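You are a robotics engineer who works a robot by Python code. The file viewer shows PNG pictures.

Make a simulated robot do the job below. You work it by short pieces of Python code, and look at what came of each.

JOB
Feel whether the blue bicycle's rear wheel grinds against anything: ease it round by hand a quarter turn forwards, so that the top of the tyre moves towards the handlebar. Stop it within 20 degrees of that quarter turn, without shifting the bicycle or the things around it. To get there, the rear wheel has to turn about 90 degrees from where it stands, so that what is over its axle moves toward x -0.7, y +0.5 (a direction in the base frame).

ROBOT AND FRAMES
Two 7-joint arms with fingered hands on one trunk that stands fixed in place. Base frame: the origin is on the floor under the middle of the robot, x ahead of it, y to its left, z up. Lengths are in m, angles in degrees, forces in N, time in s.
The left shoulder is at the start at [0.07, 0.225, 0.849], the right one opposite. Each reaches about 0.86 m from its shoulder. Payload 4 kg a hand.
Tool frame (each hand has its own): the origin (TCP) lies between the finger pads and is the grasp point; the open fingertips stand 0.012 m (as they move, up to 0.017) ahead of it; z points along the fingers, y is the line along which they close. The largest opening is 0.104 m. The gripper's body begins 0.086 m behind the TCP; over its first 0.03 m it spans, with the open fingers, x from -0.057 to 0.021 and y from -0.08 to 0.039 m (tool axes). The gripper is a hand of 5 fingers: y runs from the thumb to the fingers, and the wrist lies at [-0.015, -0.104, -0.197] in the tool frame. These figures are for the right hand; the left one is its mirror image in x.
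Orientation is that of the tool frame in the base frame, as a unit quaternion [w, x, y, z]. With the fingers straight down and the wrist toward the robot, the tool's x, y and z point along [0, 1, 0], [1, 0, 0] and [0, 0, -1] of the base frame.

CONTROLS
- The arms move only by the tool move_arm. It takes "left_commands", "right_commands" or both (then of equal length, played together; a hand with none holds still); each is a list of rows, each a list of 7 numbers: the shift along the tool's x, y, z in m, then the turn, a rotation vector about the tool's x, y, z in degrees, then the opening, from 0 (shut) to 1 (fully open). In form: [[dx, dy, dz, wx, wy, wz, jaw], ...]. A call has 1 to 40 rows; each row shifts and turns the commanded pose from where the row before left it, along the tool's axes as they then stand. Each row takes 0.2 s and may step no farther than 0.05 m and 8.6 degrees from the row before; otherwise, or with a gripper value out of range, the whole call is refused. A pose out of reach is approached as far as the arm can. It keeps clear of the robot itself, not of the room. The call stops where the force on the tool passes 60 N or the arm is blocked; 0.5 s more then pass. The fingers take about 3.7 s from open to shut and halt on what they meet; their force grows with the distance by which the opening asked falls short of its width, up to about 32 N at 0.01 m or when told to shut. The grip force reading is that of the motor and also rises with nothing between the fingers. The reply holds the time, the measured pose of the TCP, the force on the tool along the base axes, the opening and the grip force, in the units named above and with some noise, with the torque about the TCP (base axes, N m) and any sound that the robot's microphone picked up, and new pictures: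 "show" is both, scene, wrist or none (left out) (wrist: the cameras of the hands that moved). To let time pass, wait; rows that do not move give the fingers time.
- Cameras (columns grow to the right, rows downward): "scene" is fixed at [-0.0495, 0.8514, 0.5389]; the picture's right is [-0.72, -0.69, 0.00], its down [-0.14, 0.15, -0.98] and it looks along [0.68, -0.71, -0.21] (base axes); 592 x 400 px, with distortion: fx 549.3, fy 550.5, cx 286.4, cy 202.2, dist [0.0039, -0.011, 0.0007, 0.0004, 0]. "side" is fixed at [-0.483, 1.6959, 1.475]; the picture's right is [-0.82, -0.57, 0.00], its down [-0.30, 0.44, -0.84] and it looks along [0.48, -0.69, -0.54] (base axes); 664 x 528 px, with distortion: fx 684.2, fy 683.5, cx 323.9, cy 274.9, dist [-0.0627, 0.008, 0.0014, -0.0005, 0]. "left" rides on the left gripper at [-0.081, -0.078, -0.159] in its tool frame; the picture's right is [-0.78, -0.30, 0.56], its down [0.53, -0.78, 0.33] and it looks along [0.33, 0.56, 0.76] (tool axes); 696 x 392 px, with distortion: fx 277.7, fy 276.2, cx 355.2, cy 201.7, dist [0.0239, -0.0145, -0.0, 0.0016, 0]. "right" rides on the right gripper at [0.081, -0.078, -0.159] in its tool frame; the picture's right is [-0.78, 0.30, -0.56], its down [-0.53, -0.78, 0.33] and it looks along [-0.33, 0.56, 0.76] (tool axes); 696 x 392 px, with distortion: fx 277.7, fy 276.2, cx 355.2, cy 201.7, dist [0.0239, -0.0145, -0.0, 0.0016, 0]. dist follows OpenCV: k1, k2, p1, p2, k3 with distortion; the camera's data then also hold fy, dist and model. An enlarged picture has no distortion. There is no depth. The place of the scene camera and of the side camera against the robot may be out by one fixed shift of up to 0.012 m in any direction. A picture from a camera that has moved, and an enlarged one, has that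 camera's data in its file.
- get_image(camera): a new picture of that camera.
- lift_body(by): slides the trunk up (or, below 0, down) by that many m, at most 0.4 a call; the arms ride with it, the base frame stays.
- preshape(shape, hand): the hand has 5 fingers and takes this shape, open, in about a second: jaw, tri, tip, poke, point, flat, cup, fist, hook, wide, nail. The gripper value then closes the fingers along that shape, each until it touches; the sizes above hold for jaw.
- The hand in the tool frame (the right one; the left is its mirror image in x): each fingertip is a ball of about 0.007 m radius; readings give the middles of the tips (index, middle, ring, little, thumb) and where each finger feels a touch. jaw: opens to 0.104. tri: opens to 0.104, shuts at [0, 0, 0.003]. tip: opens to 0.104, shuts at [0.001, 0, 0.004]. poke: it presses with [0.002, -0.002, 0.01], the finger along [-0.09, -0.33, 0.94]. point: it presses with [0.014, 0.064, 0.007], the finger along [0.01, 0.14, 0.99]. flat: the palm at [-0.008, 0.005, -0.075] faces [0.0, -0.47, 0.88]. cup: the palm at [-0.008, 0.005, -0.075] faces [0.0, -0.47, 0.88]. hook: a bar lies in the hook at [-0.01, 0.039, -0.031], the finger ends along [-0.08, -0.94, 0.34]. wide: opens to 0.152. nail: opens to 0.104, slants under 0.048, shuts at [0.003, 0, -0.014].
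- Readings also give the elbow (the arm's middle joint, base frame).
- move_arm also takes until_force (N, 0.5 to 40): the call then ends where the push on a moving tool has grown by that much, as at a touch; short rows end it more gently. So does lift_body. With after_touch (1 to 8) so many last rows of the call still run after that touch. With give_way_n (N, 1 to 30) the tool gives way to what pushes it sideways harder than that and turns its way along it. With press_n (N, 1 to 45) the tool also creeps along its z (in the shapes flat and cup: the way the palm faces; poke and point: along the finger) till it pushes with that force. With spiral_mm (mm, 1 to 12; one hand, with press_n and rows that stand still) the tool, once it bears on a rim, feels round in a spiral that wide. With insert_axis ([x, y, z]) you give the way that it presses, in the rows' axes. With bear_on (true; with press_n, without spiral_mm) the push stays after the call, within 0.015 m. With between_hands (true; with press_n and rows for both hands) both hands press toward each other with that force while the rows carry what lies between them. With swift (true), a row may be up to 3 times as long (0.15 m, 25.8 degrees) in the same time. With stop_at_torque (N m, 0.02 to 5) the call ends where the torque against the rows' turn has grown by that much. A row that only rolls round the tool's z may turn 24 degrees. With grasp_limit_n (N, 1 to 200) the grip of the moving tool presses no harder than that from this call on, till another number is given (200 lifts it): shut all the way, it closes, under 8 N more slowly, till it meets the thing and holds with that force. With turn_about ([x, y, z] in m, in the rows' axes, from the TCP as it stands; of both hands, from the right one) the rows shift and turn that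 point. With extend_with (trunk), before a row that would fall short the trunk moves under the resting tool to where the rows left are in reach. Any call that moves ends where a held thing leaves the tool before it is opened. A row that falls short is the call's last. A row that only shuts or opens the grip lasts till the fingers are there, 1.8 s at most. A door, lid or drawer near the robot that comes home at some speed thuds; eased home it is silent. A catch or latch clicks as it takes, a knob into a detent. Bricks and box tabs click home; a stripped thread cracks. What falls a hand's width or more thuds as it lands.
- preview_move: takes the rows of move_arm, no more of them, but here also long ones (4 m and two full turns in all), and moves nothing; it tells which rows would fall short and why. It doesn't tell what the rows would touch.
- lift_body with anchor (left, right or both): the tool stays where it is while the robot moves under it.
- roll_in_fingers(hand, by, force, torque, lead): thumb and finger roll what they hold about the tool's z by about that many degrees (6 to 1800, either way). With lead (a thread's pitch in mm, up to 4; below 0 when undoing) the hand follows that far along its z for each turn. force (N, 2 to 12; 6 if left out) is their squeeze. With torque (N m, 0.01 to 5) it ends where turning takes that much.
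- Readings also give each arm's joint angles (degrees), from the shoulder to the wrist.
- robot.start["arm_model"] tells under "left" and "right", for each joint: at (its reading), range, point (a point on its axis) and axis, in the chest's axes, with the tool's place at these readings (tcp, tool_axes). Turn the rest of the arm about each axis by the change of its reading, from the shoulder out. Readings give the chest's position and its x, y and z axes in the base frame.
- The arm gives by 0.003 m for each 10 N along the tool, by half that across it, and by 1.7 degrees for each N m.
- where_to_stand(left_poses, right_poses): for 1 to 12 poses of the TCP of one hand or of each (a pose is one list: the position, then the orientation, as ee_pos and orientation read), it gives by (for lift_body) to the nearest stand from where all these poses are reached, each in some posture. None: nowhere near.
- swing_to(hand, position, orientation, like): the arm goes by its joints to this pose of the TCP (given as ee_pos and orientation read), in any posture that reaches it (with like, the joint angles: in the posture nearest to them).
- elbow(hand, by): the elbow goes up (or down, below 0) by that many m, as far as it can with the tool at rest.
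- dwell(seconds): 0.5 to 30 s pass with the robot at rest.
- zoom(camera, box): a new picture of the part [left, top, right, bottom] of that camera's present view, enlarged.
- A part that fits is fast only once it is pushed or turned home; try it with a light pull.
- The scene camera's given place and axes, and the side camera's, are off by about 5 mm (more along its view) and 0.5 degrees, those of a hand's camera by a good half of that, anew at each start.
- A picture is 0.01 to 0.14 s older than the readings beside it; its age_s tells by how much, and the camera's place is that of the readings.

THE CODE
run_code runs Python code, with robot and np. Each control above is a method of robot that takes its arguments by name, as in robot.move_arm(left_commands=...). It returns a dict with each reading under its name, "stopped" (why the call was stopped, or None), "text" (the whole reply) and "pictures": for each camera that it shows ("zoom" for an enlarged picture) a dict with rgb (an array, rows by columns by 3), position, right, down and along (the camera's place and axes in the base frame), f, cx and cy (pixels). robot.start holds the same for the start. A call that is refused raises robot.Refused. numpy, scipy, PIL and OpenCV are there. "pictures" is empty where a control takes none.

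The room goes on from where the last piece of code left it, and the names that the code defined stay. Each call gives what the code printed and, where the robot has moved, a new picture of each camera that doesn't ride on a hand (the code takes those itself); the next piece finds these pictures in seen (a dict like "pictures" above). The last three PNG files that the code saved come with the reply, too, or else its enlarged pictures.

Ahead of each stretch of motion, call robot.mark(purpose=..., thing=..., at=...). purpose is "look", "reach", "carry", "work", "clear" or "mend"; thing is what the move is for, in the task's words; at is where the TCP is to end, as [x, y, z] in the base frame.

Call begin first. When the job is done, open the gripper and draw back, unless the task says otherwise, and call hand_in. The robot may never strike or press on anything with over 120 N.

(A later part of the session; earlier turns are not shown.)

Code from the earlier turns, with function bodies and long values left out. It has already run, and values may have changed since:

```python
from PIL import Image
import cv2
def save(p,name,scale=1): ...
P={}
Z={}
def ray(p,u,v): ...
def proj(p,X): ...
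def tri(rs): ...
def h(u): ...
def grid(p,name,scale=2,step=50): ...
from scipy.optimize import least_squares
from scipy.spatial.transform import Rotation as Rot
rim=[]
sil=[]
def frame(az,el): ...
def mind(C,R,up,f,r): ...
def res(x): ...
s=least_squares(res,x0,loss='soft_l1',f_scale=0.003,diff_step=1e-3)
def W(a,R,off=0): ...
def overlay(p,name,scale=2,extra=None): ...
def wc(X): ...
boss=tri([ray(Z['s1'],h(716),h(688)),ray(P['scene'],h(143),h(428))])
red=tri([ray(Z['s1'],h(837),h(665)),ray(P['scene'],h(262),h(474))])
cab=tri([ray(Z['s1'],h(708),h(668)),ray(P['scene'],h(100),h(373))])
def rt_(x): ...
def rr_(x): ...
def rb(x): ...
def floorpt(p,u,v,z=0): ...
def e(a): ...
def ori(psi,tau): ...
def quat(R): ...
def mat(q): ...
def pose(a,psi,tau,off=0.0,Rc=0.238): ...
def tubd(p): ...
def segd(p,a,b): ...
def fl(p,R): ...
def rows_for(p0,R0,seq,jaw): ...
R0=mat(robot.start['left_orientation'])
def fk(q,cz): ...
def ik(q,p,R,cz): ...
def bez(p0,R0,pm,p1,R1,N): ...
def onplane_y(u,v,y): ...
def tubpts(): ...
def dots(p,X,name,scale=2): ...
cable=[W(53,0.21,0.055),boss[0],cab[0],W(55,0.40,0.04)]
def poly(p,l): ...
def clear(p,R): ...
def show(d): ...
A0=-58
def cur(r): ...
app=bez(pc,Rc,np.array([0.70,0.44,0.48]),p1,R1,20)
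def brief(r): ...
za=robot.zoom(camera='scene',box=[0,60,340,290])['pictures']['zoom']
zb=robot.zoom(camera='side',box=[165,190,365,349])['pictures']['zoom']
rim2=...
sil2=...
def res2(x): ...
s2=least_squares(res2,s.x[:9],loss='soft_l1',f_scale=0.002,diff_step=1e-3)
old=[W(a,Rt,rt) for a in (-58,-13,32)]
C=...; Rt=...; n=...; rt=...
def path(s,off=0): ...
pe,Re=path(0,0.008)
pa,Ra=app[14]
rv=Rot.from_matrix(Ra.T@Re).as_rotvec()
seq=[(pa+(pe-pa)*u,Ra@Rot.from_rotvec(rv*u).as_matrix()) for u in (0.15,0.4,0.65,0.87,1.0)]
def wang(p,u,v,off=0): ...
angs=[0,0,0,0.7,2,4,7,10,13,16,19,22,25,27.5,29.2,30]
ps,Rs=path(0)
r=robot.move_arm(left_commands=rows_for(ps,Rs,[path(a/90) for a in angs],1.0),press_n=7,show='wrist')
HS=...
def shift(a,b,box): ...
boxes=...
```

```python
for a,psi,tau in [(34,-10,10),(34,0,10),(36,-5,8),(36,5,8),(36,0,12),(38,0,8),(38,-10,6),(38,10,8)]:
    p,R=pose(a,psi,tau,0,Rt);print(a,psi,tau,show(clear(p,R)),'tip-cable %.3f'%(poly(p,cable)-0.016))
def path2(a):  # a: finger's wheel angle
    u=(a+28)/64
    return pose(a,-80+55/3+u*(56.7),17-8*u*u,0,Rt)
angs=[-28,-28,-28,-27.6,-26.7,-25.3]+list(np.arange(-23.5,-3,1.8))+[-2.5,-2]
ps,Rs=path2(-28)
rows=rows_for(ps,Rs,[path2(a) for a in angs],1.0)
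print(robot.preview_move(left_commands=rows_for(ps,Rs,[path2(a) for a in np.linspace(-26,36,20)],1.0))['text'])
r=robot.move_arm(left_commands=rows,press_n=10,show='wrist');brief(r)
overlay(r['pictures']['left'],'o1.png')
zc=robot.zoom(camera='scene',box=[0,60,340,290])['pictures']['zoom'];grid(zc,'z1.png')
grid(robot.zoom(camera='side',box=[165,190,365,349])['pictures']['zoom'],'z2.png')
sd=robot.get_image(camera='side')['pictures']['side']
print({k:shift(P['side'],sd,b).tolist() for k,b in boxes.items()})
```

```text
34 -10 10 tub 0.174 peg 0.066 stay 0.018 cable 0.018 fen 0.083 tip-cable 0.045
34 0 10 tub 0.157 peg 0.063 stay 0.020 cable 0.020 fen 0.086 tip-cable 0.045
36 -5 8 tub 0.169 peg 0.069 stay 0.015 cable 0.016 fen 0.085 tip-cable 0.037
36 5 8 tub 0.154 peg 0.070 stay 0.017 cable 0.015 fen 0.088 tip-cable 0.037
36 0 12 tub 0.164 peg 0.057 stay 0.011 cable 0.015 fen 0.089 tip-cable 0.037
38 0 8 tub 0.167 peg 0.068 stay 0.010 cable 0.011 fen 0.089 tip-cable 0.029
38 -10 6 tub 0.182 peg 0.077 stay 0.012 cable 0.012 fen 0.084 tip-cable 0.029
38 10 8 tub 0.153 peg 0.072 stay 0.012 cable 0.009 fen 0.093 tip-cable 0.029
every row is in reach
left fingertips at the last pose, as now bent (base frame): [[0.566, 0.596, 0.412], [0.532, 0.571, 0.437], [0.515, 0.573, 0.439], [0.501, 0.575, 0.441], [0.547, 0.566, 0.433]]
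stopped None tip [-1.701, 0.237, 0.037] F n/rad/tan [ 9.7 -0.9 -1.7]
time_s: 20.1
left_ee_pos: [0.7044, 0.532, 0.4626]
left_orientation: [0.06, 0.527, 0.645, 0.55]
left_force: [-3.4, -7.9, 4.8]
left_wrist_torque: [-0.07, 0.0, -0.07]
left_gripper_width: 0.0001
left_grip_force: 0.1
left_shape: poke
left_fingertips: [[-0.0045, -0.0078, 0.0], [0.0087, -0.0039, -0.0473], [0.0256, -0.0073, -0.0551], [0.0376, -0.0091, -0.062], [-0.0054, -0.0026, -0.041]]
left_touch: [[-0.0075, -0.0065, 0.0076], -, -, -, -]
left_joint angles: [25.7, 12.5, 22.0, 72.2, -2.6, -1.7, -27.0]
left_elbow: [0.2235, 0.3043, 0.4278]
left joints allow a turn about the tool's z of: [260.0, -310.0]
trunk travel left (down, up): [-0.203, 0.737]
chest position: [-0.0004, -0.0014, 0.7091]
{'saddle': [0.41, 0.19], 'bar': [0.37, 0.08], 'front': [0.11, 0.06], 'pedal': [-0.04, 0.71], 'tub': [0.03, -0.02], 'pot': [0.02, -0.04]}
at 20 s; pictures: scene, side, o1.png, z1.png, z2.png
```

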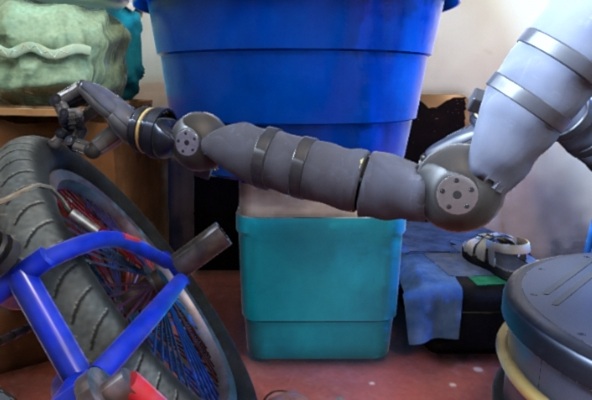

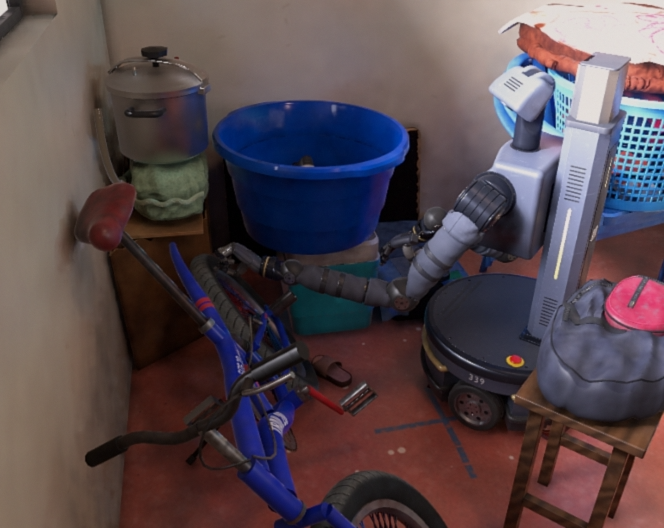

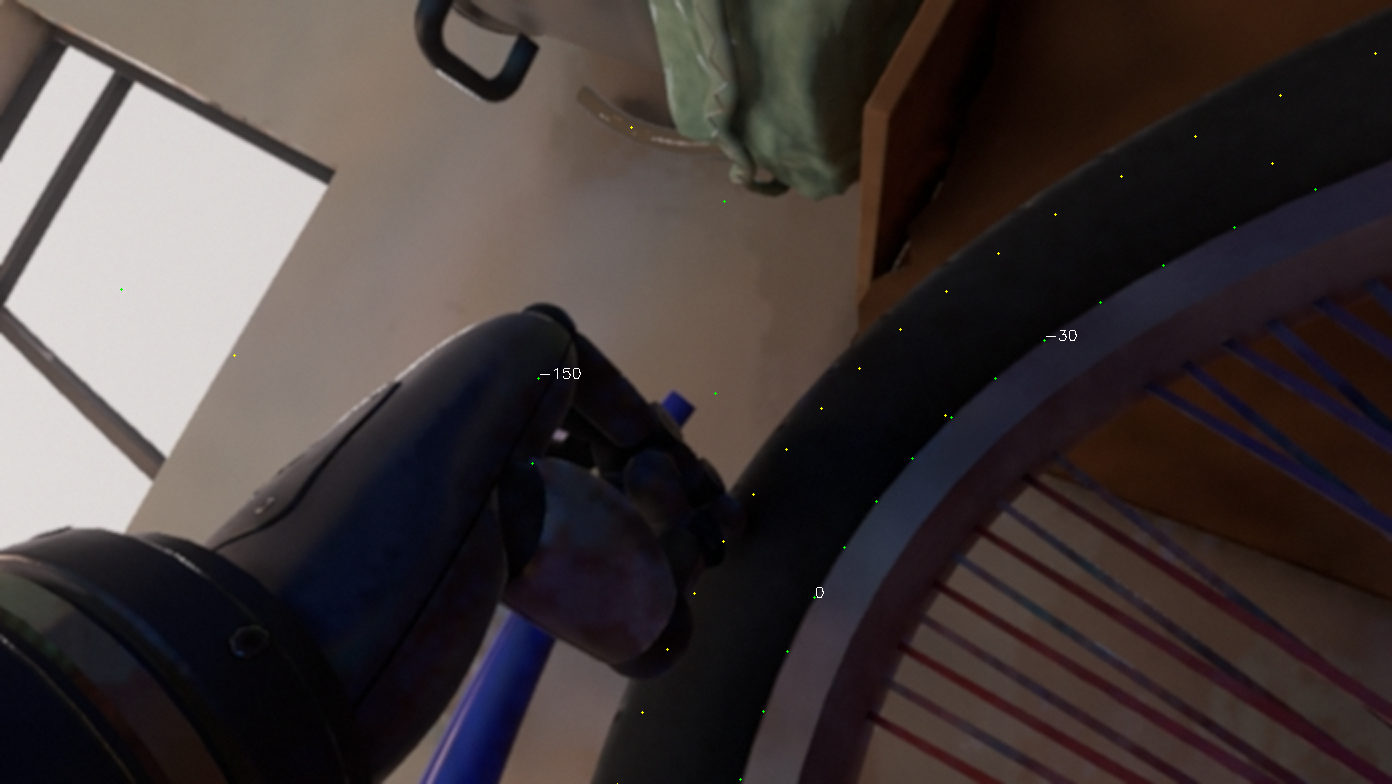

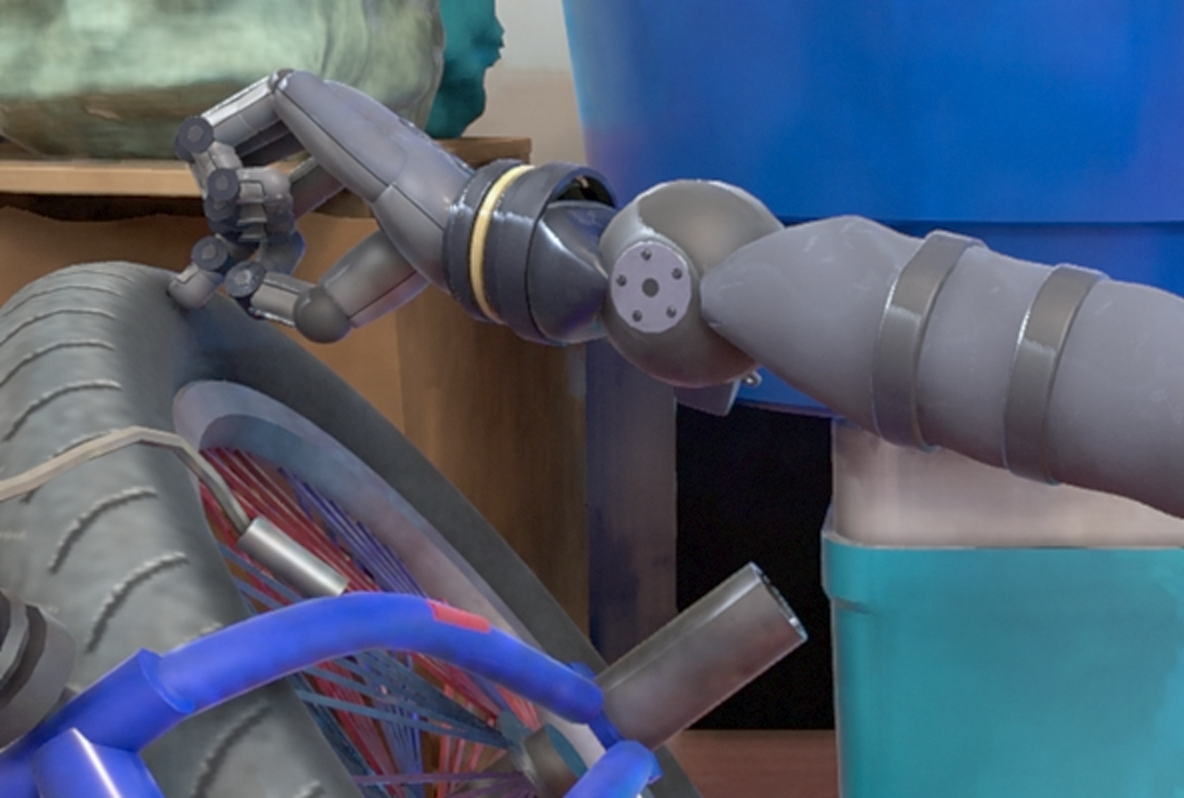

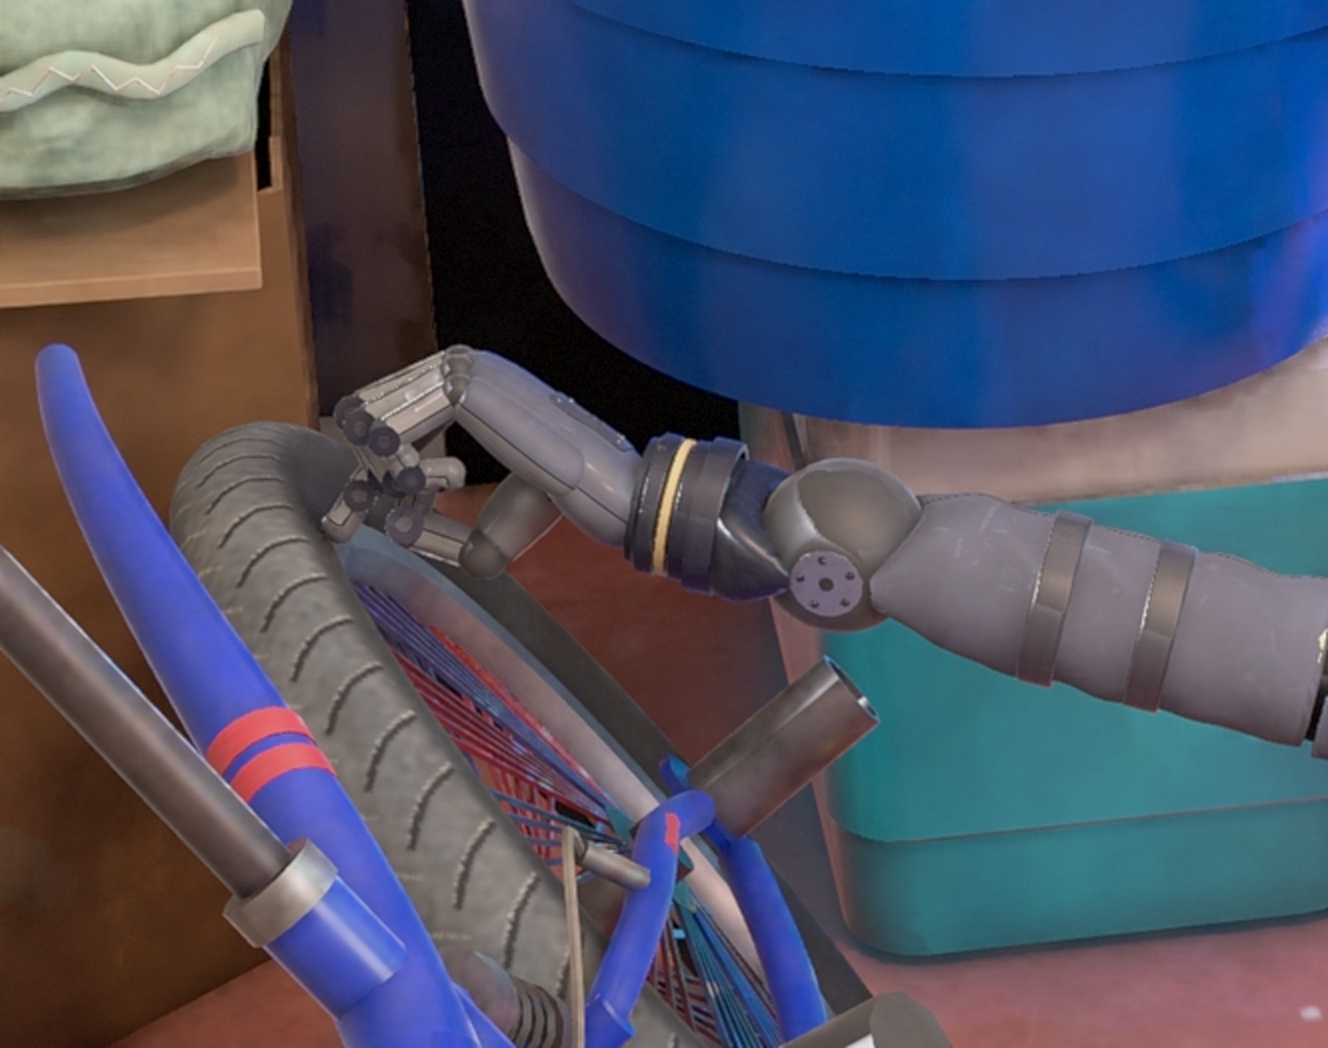

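```python
P['left3']=r['pictures']['left']
print('red rear',wang(P['left3'],h(1057),h(455)),'blue front',wang(P['left3'],h(1150),h(386)))
pn,Rn=cur(r);print('tcp',wc(pn).tolist(),'plan',wc(path2(-2)[0]).tolist())
red2=tri([ray(P['left0'],h(645),h(362)),ray(P['scene'],h(262),h(474)),ray(Z['s1'],h(837),h(665))]);print(red2,wc(red2[0]),'bias',red2[0]-red[0])
pg=tri([ray(P['scene'],h(447),h(466)),ray(Z['side'],445,196)]);pg2=tri([ray(P['left'],h(829),h(220)),ray(P['right'],h(295),h(40))]);print('peg bias',pg2[0]-pg[0])
bias=red2[0]-red[0]
print('boss',wc(boss[0]+bias),'cab',wc(cab[0]+bias))
root=tri([ray(zb,h(645),h(880)),ray(za,h(343),h(590))]);print('boss root',root,wc(root[0]+bias))
jn=tri([ray(zb,h(620),h(1022)),ray(za,h(165),h(690))]);print('stay top',jn,wc(jn[0]+bias))
stay=[C+0.065*n,red2[0],root[0]+bias,jn[0]+bias];cable=[root[0]+bias,boss[0]+bias,cab[0]+bias,W(55,0.40,0.04)]
d0=pn-path2(-2)[0]
for a in (32,34,36):
  for psi,tau in [(-30,6),(-20,6),(-10,6),(-20,2),(-30,2),(-10,9)]:
    p,R=pose(a,psi,tau,0.003,Rt);print(a,psi,tau,show(clear(p,R)),'tip-cable %.3f'%(poly(p+R@np.array([-0.0045,-0.008,0]),cable)-0.015))
dots(zc,[c-bias for c in cable[:3]+stay[1:]],'o1.png');dots(P['left0'],cable[:3]+stay,'o2.png')
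```

```text
red rear [-23.526, 0.186, -0.0] blue front [-33.317, 0.187, -0.0]
tcp [-1.905, 0.246, 0.04] plan [-1.286, 0.246, 0.037]
(array([0.53620143, 0.51209902, 0.35639872]), [0.002194367632431881, 0.004072872047275763, 0.0028211051832293015]) [51.553  0.152  0.069] bias [ 0.00970154 -0.00874167 -0.00647225]
peg bias [ 0.01473184 -0.00854212 -0.00703616]
boss [47.298  0.239  0.049] cab [47.142  0.292  0.061]
boss root (array([0.4891356 , 0.58131807, 0.38891679]), [0.0009386420257316044, 0.0009386420257314018]) [54.282  0.227  0.061]
stay top (array([0.44180645, 0.65602964, 0.38493018]), [0.00032043295854030046, 0.00032043295854023714]) [6.0646e+01 3.0500e-01 3.0000e-02]
32 -30 6 tub 0.201 peg 0.095 stay 0.025 cable 0.023 fen 0.073 tip-cable 0.042
32 -20 6 tub 0.181 peg 0.082 stay 0.025 cable 0.026 fen 0.076 tip-cable 0.043
32 -10 6 tub 0.163 peg 0.076 stay 0.026 cable 0.029 fen 0.081 tip-cable 0.045
32 -20 2 tub 0.175 peg 0.089 stay 0.030 cable 0.030 fen 0.074 tip-cable 0.043
32 -30 2 tub 0.194 peg 0.099 stay 0.030 cable 0.027 fen 0.071 tip-cable 0.043
32 -10 9 tub 0.166 peg 0.068 stay 0.022 cable 0.027 fen 0.083 tip-cable 0.045
34 -30 6 tub 0.207 peg 0.098 stay 0.019 cable 0.019 fen 0.074 tip-cable 0.034
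34 -20 6 tub 0.187 peg 0.084 stay 0.019 cable 0.021 fen 0.078 tip-cable 0.035
34 -10 6 tub 0.169 peg 0.076 stay 0.020 cable 0.023 fen 0.082 tip-cable 0.036
34 -20 2 tub 0.181 peg 0.091 stay 0.023 cable 0.025 fen 0.075 tip-cable 0.035
34 -30 2 tub 0.200 peg 0.102 stay 0.024 cable 0.023 fen 0.072 tip-cable 0.034
34 -10 9 tub 0.172 peg 0.069 stay 0.016 cable 0.021 fen 0.084 tip-cable 0.036
36 -30 6 tub 0.214 peg 0.102 stay 0.013 cable 0.015 fen 0.076 tip-cable 0.026
36 -20 6 tub 0.193 peg 0.087 stay 0.013 cable 0.017 fen 0.079 tip-cable 0.027
36 -10 6 tub 0.175 peg 0.077 stay 0.014 cable 0.018 fen 0.084 tip-cable 0.028
36 -20 2 tub 0.187 peg 0.093 stay 0.018 cable 0.021 fen 0.077 tip-cable 0.027
36 -30 2 tub 0.206 peg 0.104 stay 0.018 cable 0.020 fen 0.074 tip-cable 0.026
36 -10 9 tub 0.178 peg 0.071 stay 0.010 cable 0.017 fen 0.086 tip-cable 0.028
at 20 s; pictures: o1.png, o2.png
```

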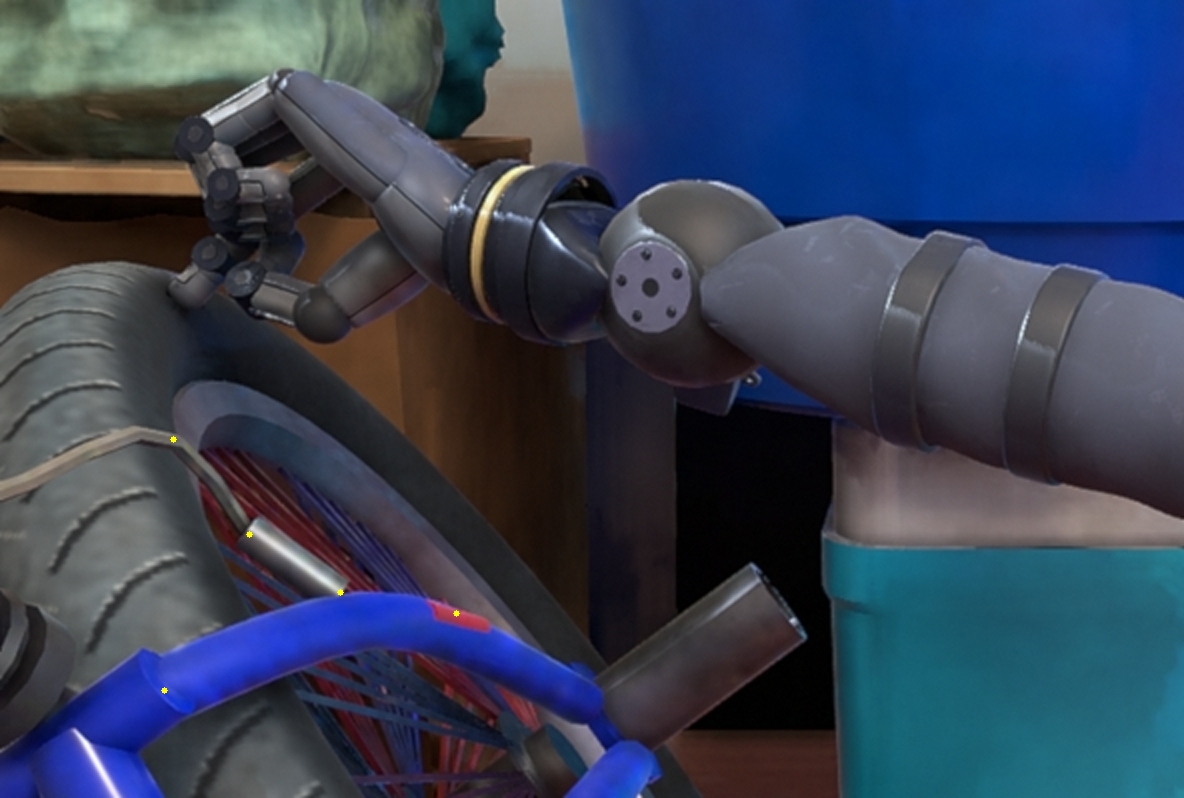

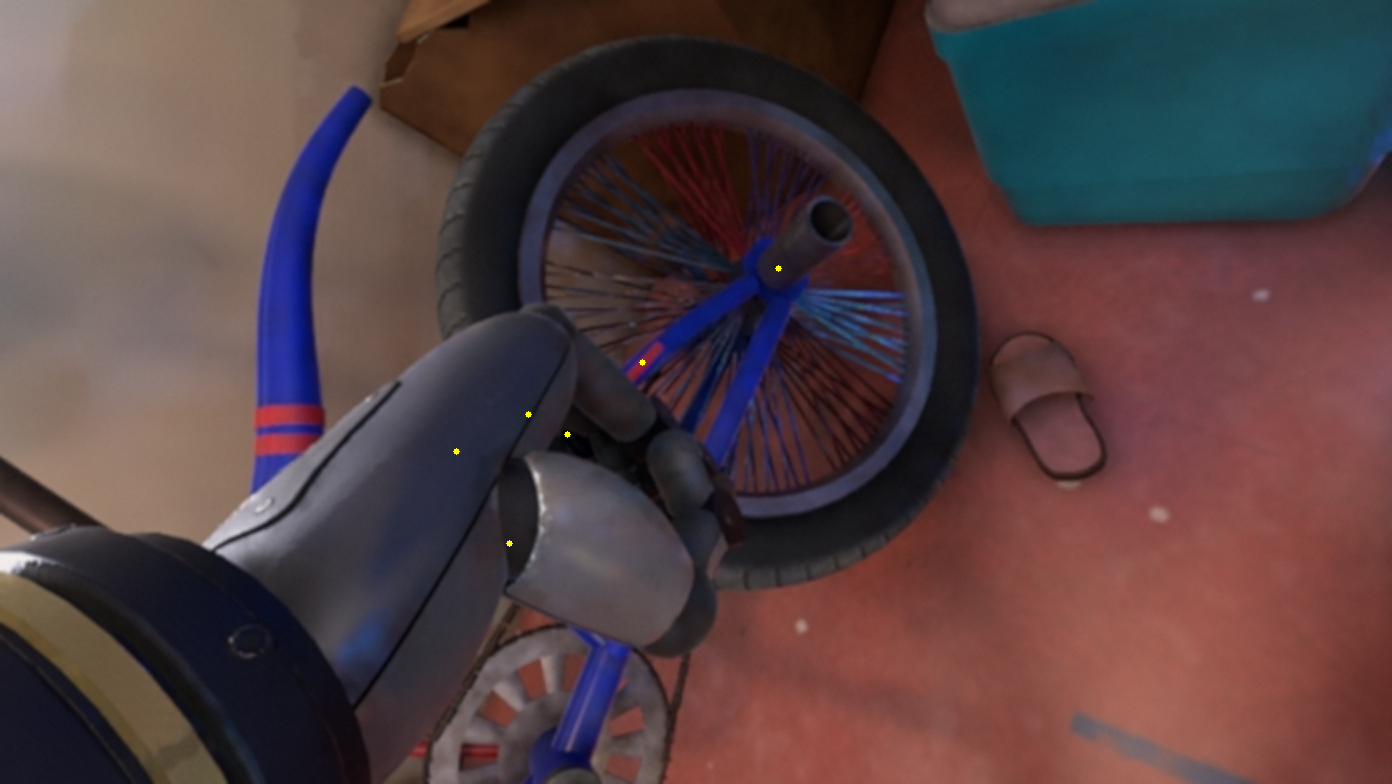

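```python
u0=26/64;psi0=-80+55/3+u0*56.7;tau0=17-8*u0*u0
def path3(a,off=0):
    u=(a+2)/37.5
    return pose(a,psi0+(-20-psi0)*u,tau0+(5-tau0)*u,off,Rt)
angs=[-1.6,-0.7,0.7]+list(np.linspace(2.5,32.8,18))+[34.2,35.1,35.5]
ps,Rs=path3(-2)
rows=rows_for(ps,Rs,[path3(a) for a in angs],1.0)
pv=robot.preview_move(left_commands=rows)['text'];print(pv)
if pv.startswith('every row'):
    robot.mark(purpose='work',thing="the blue bicycle's rear wheel",at=[float(t) for t in path3(35.5)[0]])
    r=robot.move_arm(left_commands=rows,press_n=10,show='wrist');brief(r)
    P['left4']=r['pictures']['left'];grid(P['left4'],'o1.png')
    zc=robot.zoom(camera='scene',box=[0,60,340,290])['pictures']['zoom'];grid(zc,'z1.png')
    grid(robot.zoom(camera='side',box=[165,190,365,349])['pictures']['zoom'],'z2.png')
    sd=robot.get_image(camera='side')['pictures']['side']
    print({k:shift(P['side'],sd,b).tolist() for k,b in boxes.items()})
```

```text
every row is in reach
left fingertips at the last pose, as now bent (base frame): [[0.565, 0.596, 0.414], [0.534, 0.573, 0.445], [0.518, 0.578, 0.451], [0.505, 0.581, 0.456], [0.548, 0.567, 0.438]]
stopped None tip [36.106, 0.241, 0.036] F n/rad/tan [ 7.7  0.9 -3. ]
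time_s: 25.4
left_ee_pos: [0.5665, 0.5981, 0.4253]
left_orientation: [0.076, 0.403, 0.767, 0.493]
left_force: [-1.2, -5.1, 6.5]
left_wrist_torque: [-0.06, -0.02, -0.06]
left_gripper_width: 0.0001
left_grip_force: 0.1
left_shape: poke
left_fingertips: [[-0.0036, -0.0066, 0.0002], [0.0087, -0.0039, -0.0473], [0.0256, -0.0073, -0.0551], [0.0376, -0.0091, -0.062], [-0.0054, -0.0026, -0.041]]
left_touch: [[-0.0058, -0.0036, 0.008], -, -, -, -]
left_joint angles: [15.4, 1.0, 41.8, 90.7, -2.4, -7.8, -23.5]
left_elbow: [0.1701, 0.2433, 0.3938]
left joints allow a turn about the tool's z of: [280.0, -30.0]
trunk travel left (down, up): [-0.203, 0.737]
chest position: [-0.0003, -0.0014, 0.7091]
{'saddle': [0.12, 0.33], 'bar': [0.2, 0.26], 'front': [0.1, 0.06], 'pedal': [-0.16, 0.56], 'tub': [-0.02, -0.01], 'pot': [0.04, -0.03]}
at 25 s; pictures: scene, side, o1.png, z1.png, z2.png
```

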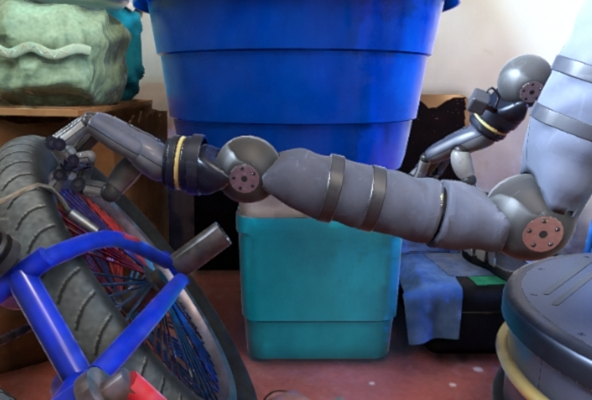

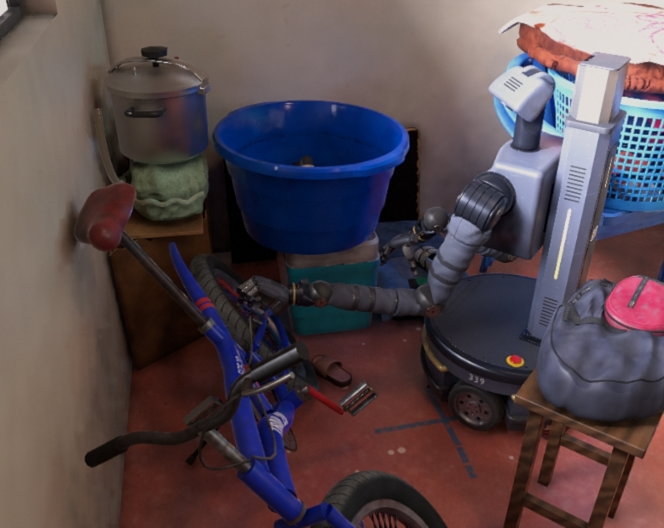

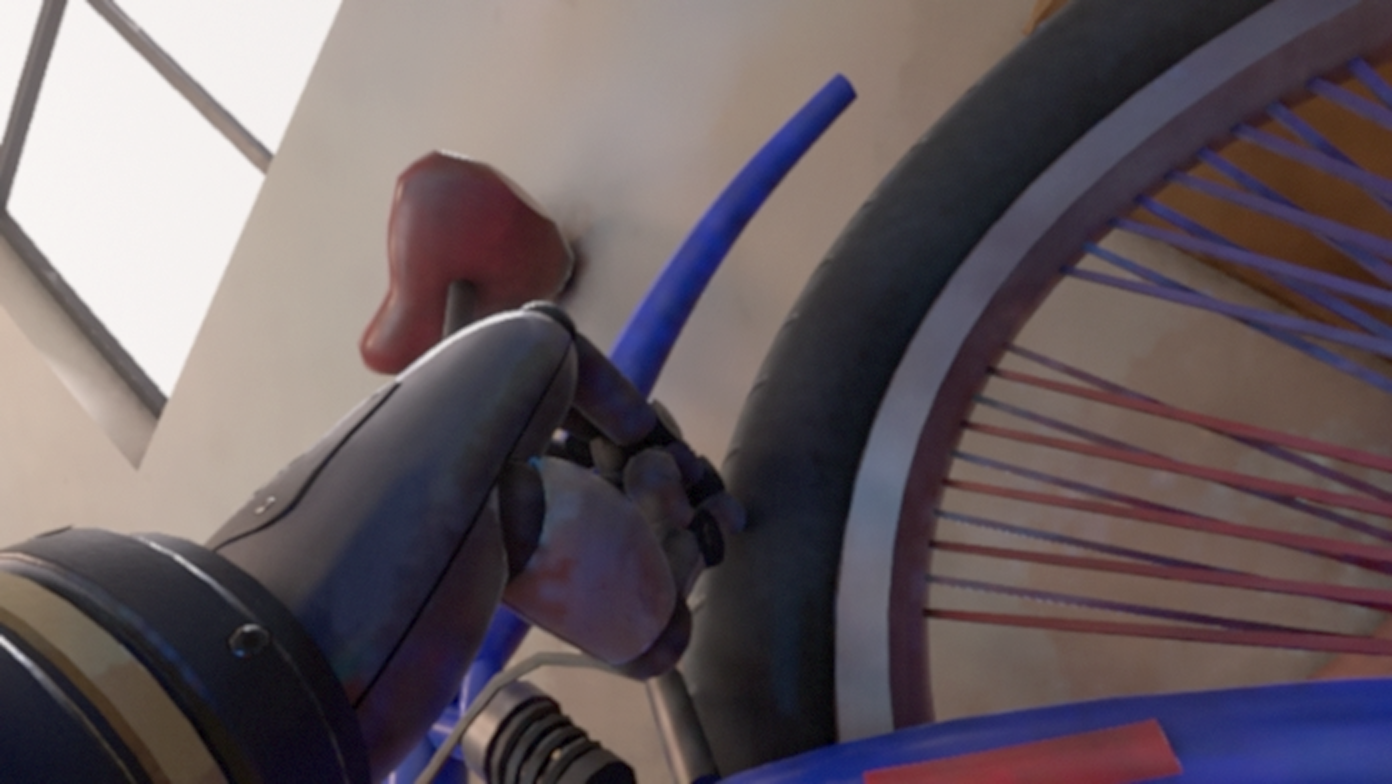

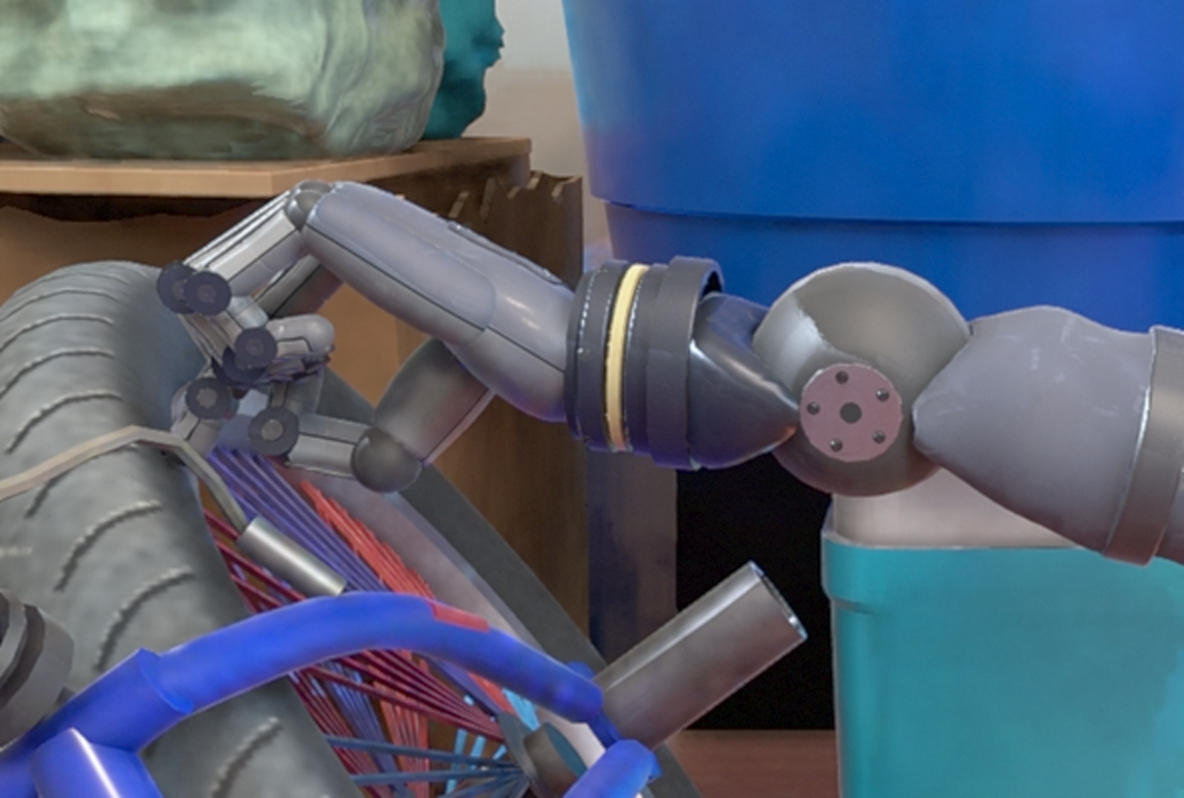

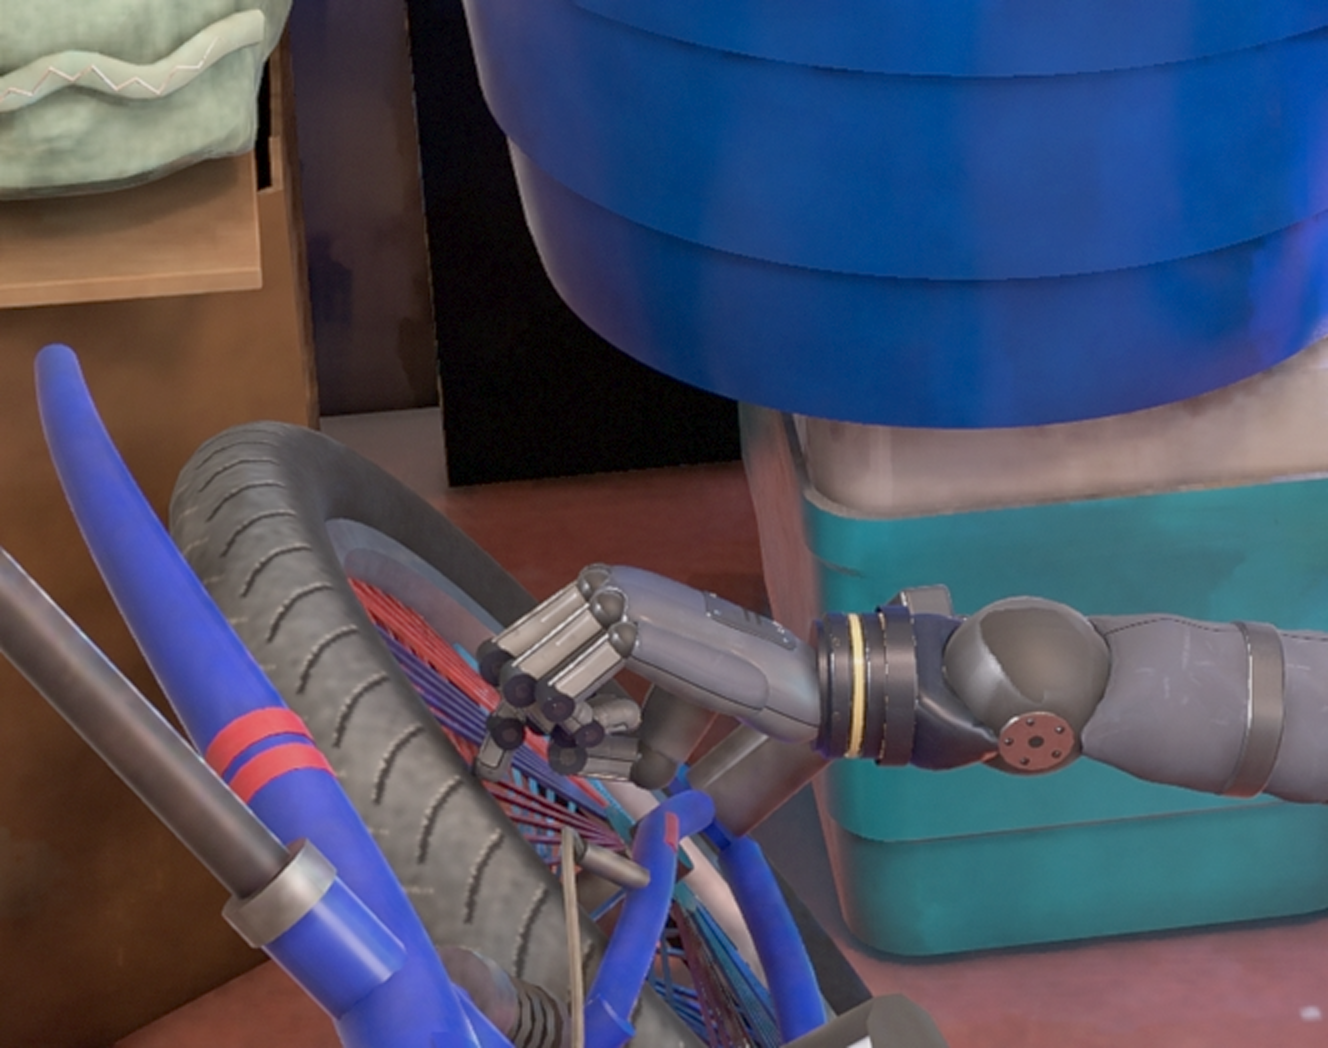

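```python
m=[wang(P['left4'],h(1007),h(346))[0]+70.0,wang(P['left4'],h(1065),h(270))[0]+79.8,wang(P['left4'],h(927),h(613))[0]+40.0];print('turned',np.round(m,1))
pn,Rn=cur(r)
pend=np.array([0.45,0.48,0.56])
if min(m)>79:
    robot.mark(purpose='clear',thing="the blue bicycle's rear wheel",at=pend.tolist())
    r=robot.move_arm(left_commands=rows_for(pn,Rn,[(pn+n*d,Rn) for d in (0.003,0.008,0.018,0.03,0.04)],1.0),show='wrist');brief(r)
    P['left5']=robot.get_image(camera='left')['pictures']['left']
    dots(P['left5'],[W(a+np.mean(m),0.187) for a in (-70,-79.8,-40)],'o1.png')
```

```text
turned [81.5 81.2 81.1]
stopped None tip [35.233, 0.244, 0.072] F n/rad/tan [0.5 0.4 0.8]
time_s: 26.8
left_ee_pos: [0.5486, 0.5715, 0.447]
left_orientation: [0.073, 0.404, 0.769, 0.49]
left_force: [-1.0, 0.1, 0.2]
left_wrist_torque: [0.03, 0.0, -0.03]
left_gripper_width: 0.0001
left_grip_force: 0.0
left_shape: poke
left_fingertips: [[-0.0023, -0.0012, 0.0037], [0.0087, -0.0039, -0.0473], [0.0256, -0.0073, -0.0551], [0.0376, -0.0091, -0.062], [-0.0054, -0.0026, -0.041]]
left_joint angles: [12.8, -2.7, 40.7, 100.2, -7.2, -13.2, -20.1]
left_elbow: [0.1585, 0.2214, 0.3896]
left joints allow a turn about the tool's z of: [280.0, -10.0]
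trunk travel left (down, up): [-0.203, 0.737]
chest position: [-0.0, 0.0003, 0.7076]
at 27 s; pictures: scene, side, o1.png
```

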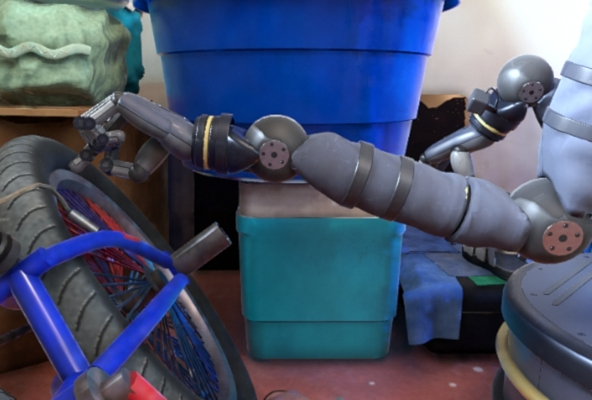

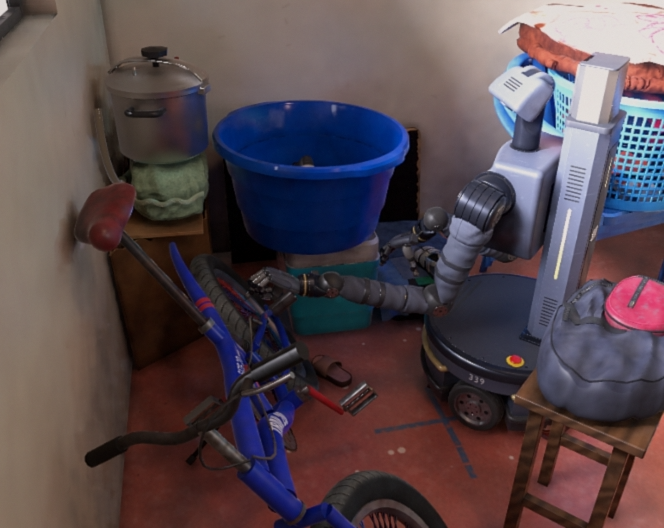

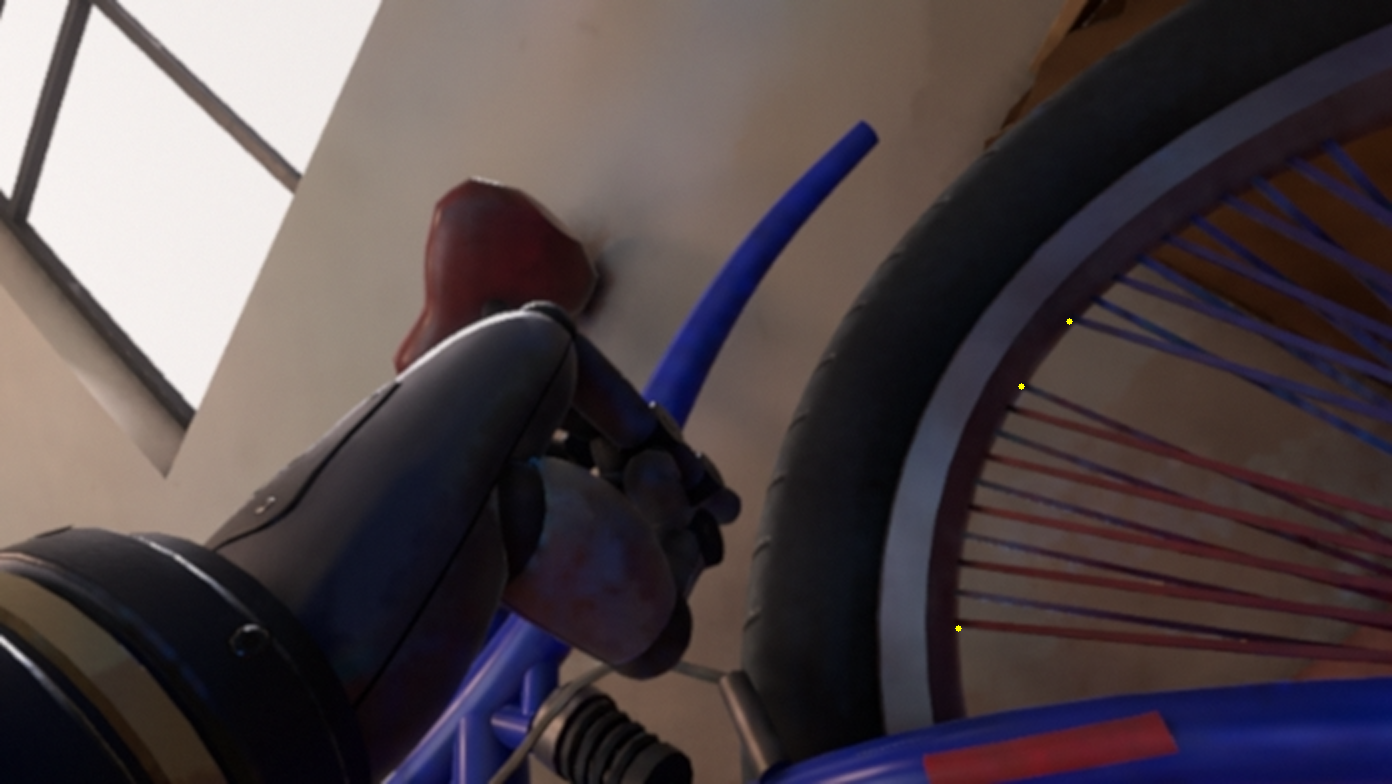

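```python
pn,Rn=cur(r)
rv=Rot.from_matrix(Rn.T@R0).as_rotvec()*0.45
us=[(lambda u:u*u*(3-2*u))(i/10) for i in range(1,11)]
seq=[(pn+(pend-pn)*u,Rn@Rot.from_rotvec(rv*u).as_matrix()) for u in us]
for p,R in seq[::3]: print(show(clear(p,R)))
rows=rows_for(pn,Rn,seq,1.0)
pv=robot.preview_move(left_commands=rows)['text'];print(pv)
if pv.startswith('every row'):
    r=robot.move_arm(left_commands=rows)
    if r['stopped'] is None: r=robot.preshape(shape='jaw',hand='left')
    brief(r)
    P['left6']=robot.get_image(camera='left')['pictures']['left']
    dots(P['left6'],[W(a+np.mean(m),0.187) for a in (-70,-79.8,-40)],'o1.png')
    sd=robot.get_image(camera='side')['pictures']['side']
    print({k:shift(P['side'],sd,b).tolist() for k,b in boxes.items()})
    Image.fromarray(np.hstack([P['side']['rgb'],sd['rgb']]).astype(np.uint8)).save('cmp.png')
```

```text
tub 0.173 peg 0.110 stay 0.051 cable 0.057 fen 0.106
tub 0.173 peg 0.186 stay 0.111 cable 0.103 fen 0.139
tub 0.138 peg 0.262 stay 0.185 cable 0.166 fen 0.194
tub 0.135 peg 0.286 stay 0.219 cable 0.198 fen 0.224
every row is in reach
left fingertips at the last pose, as now bent (base frame): [[0.45, 0.481, 0.555], [0.424, 0.471, 0.599], [0.413, 0.482, 0.608], [0.404, 0.49, 0.616], [0.432, 0.46, 0.59]]
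stopped None tip [28.289, 0.29, 0.23] F n/rad/tan [0.4 0.7 0.3]
time_s: 30.3
left_ee_pos: [0.4492, 0.4813, 0.5577]
left_orientation: [0.044, 0.565, 0.775, 0.279]
left_force: [-0.5, 0.3, 0.6]
left_wrist_torque: [-0.02, -0.03, 0.0]
left_gripper_width: 0.0954
left_grip_force: 0.1
left_shape: jaw
left_fingertips: [[-0.0037, 0.0558, 0.0033], [0.0112, 0.0522, 0.0047], [0.0279, 0.051, 0.0021], [0.0437, 0.0477, -0.0148], [-0.0002, -0.0562, 0.004]]
left_joint angles: [7.3, 21.9, 34.5, 136.8, 14.7, -85.8, -7.8]
left_elbow: [0.1256, 0.3588, 0.4118]
trunk travel left (down, up): [-0.203, 0.737]
chest position: [-0.0, 0.0003, 0.7077]
{'saddle': [0.21, 0.45], 'bar': [0.21, 0.29], 'front': [0.05, 0.05], 'pedal': [-0.04, 0.6], 'tub': [-0.02, 0.08], 'pot': [0.03, -0.03]}
at 30 s; pictures: scene, side, o1.png, cmp.png
```

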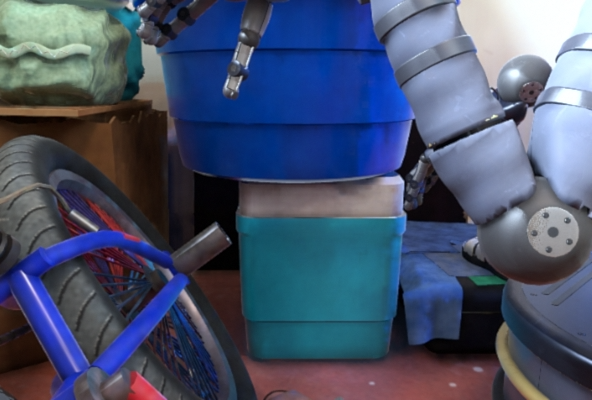

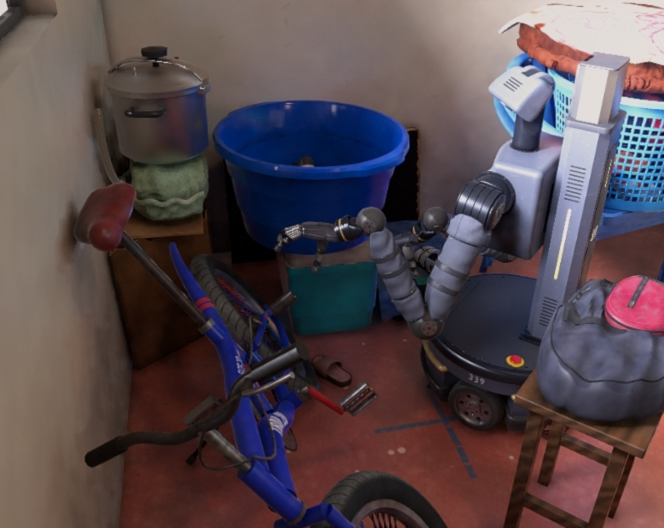

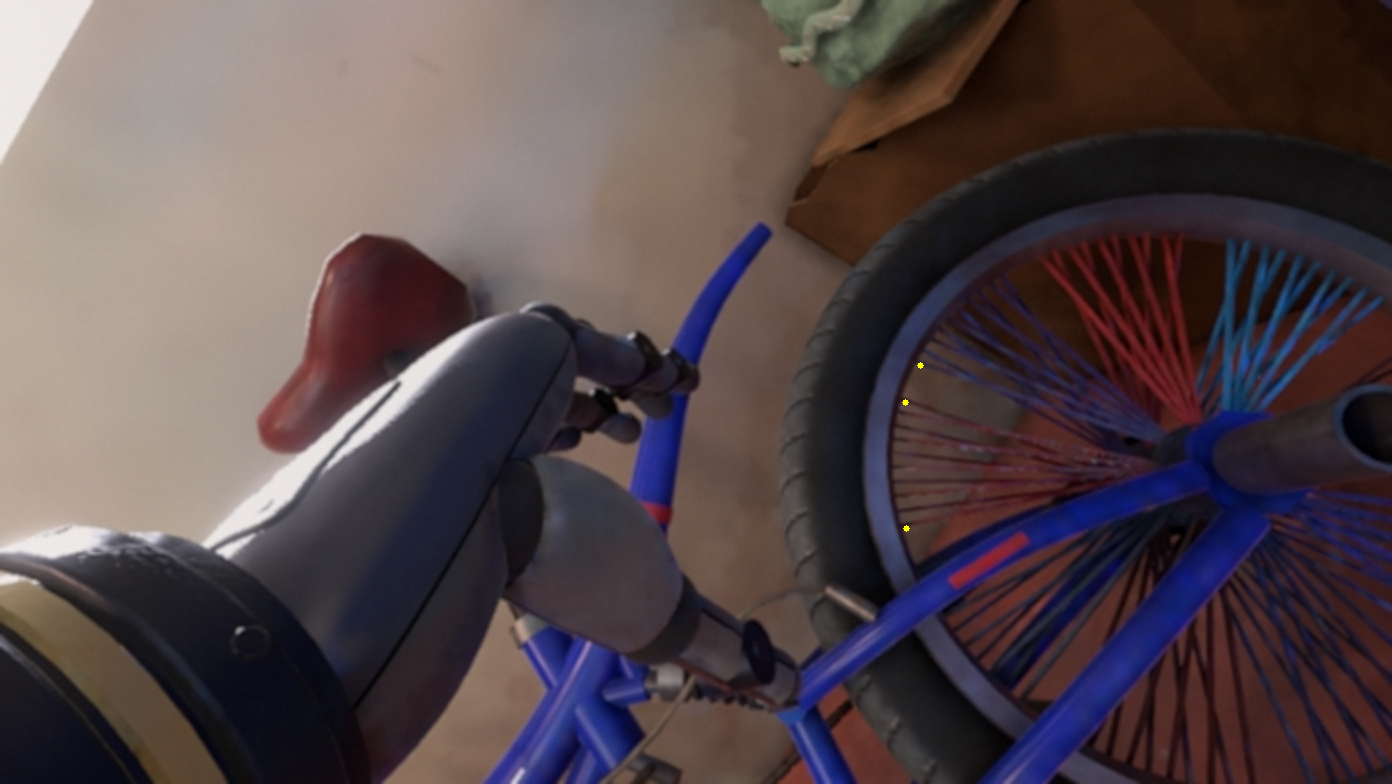

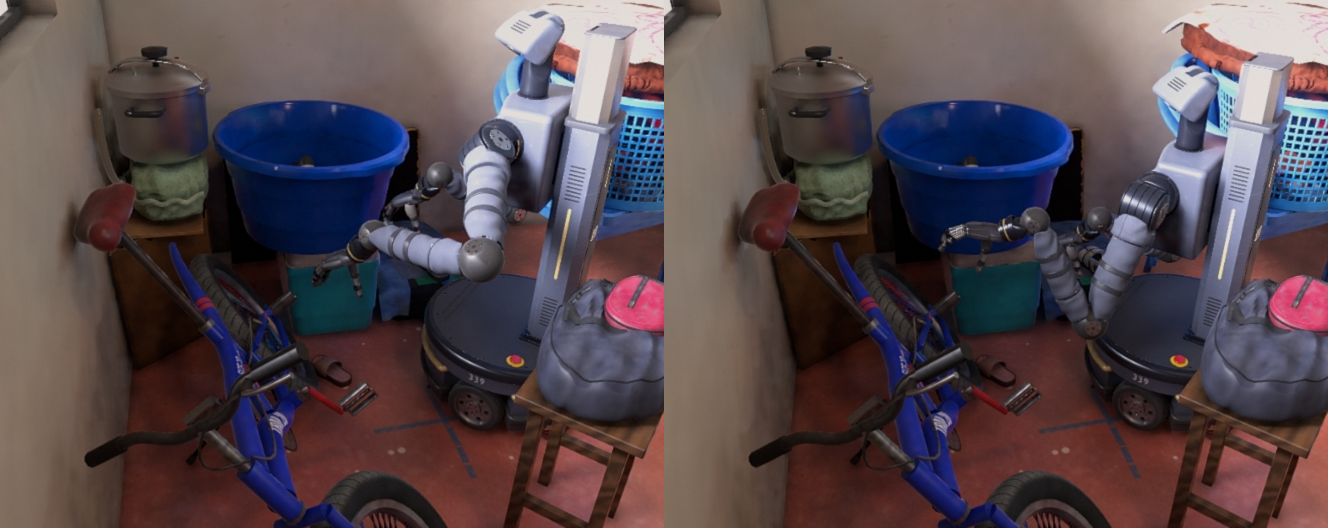

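Request:
hand_in()

```text
Handed in.
```

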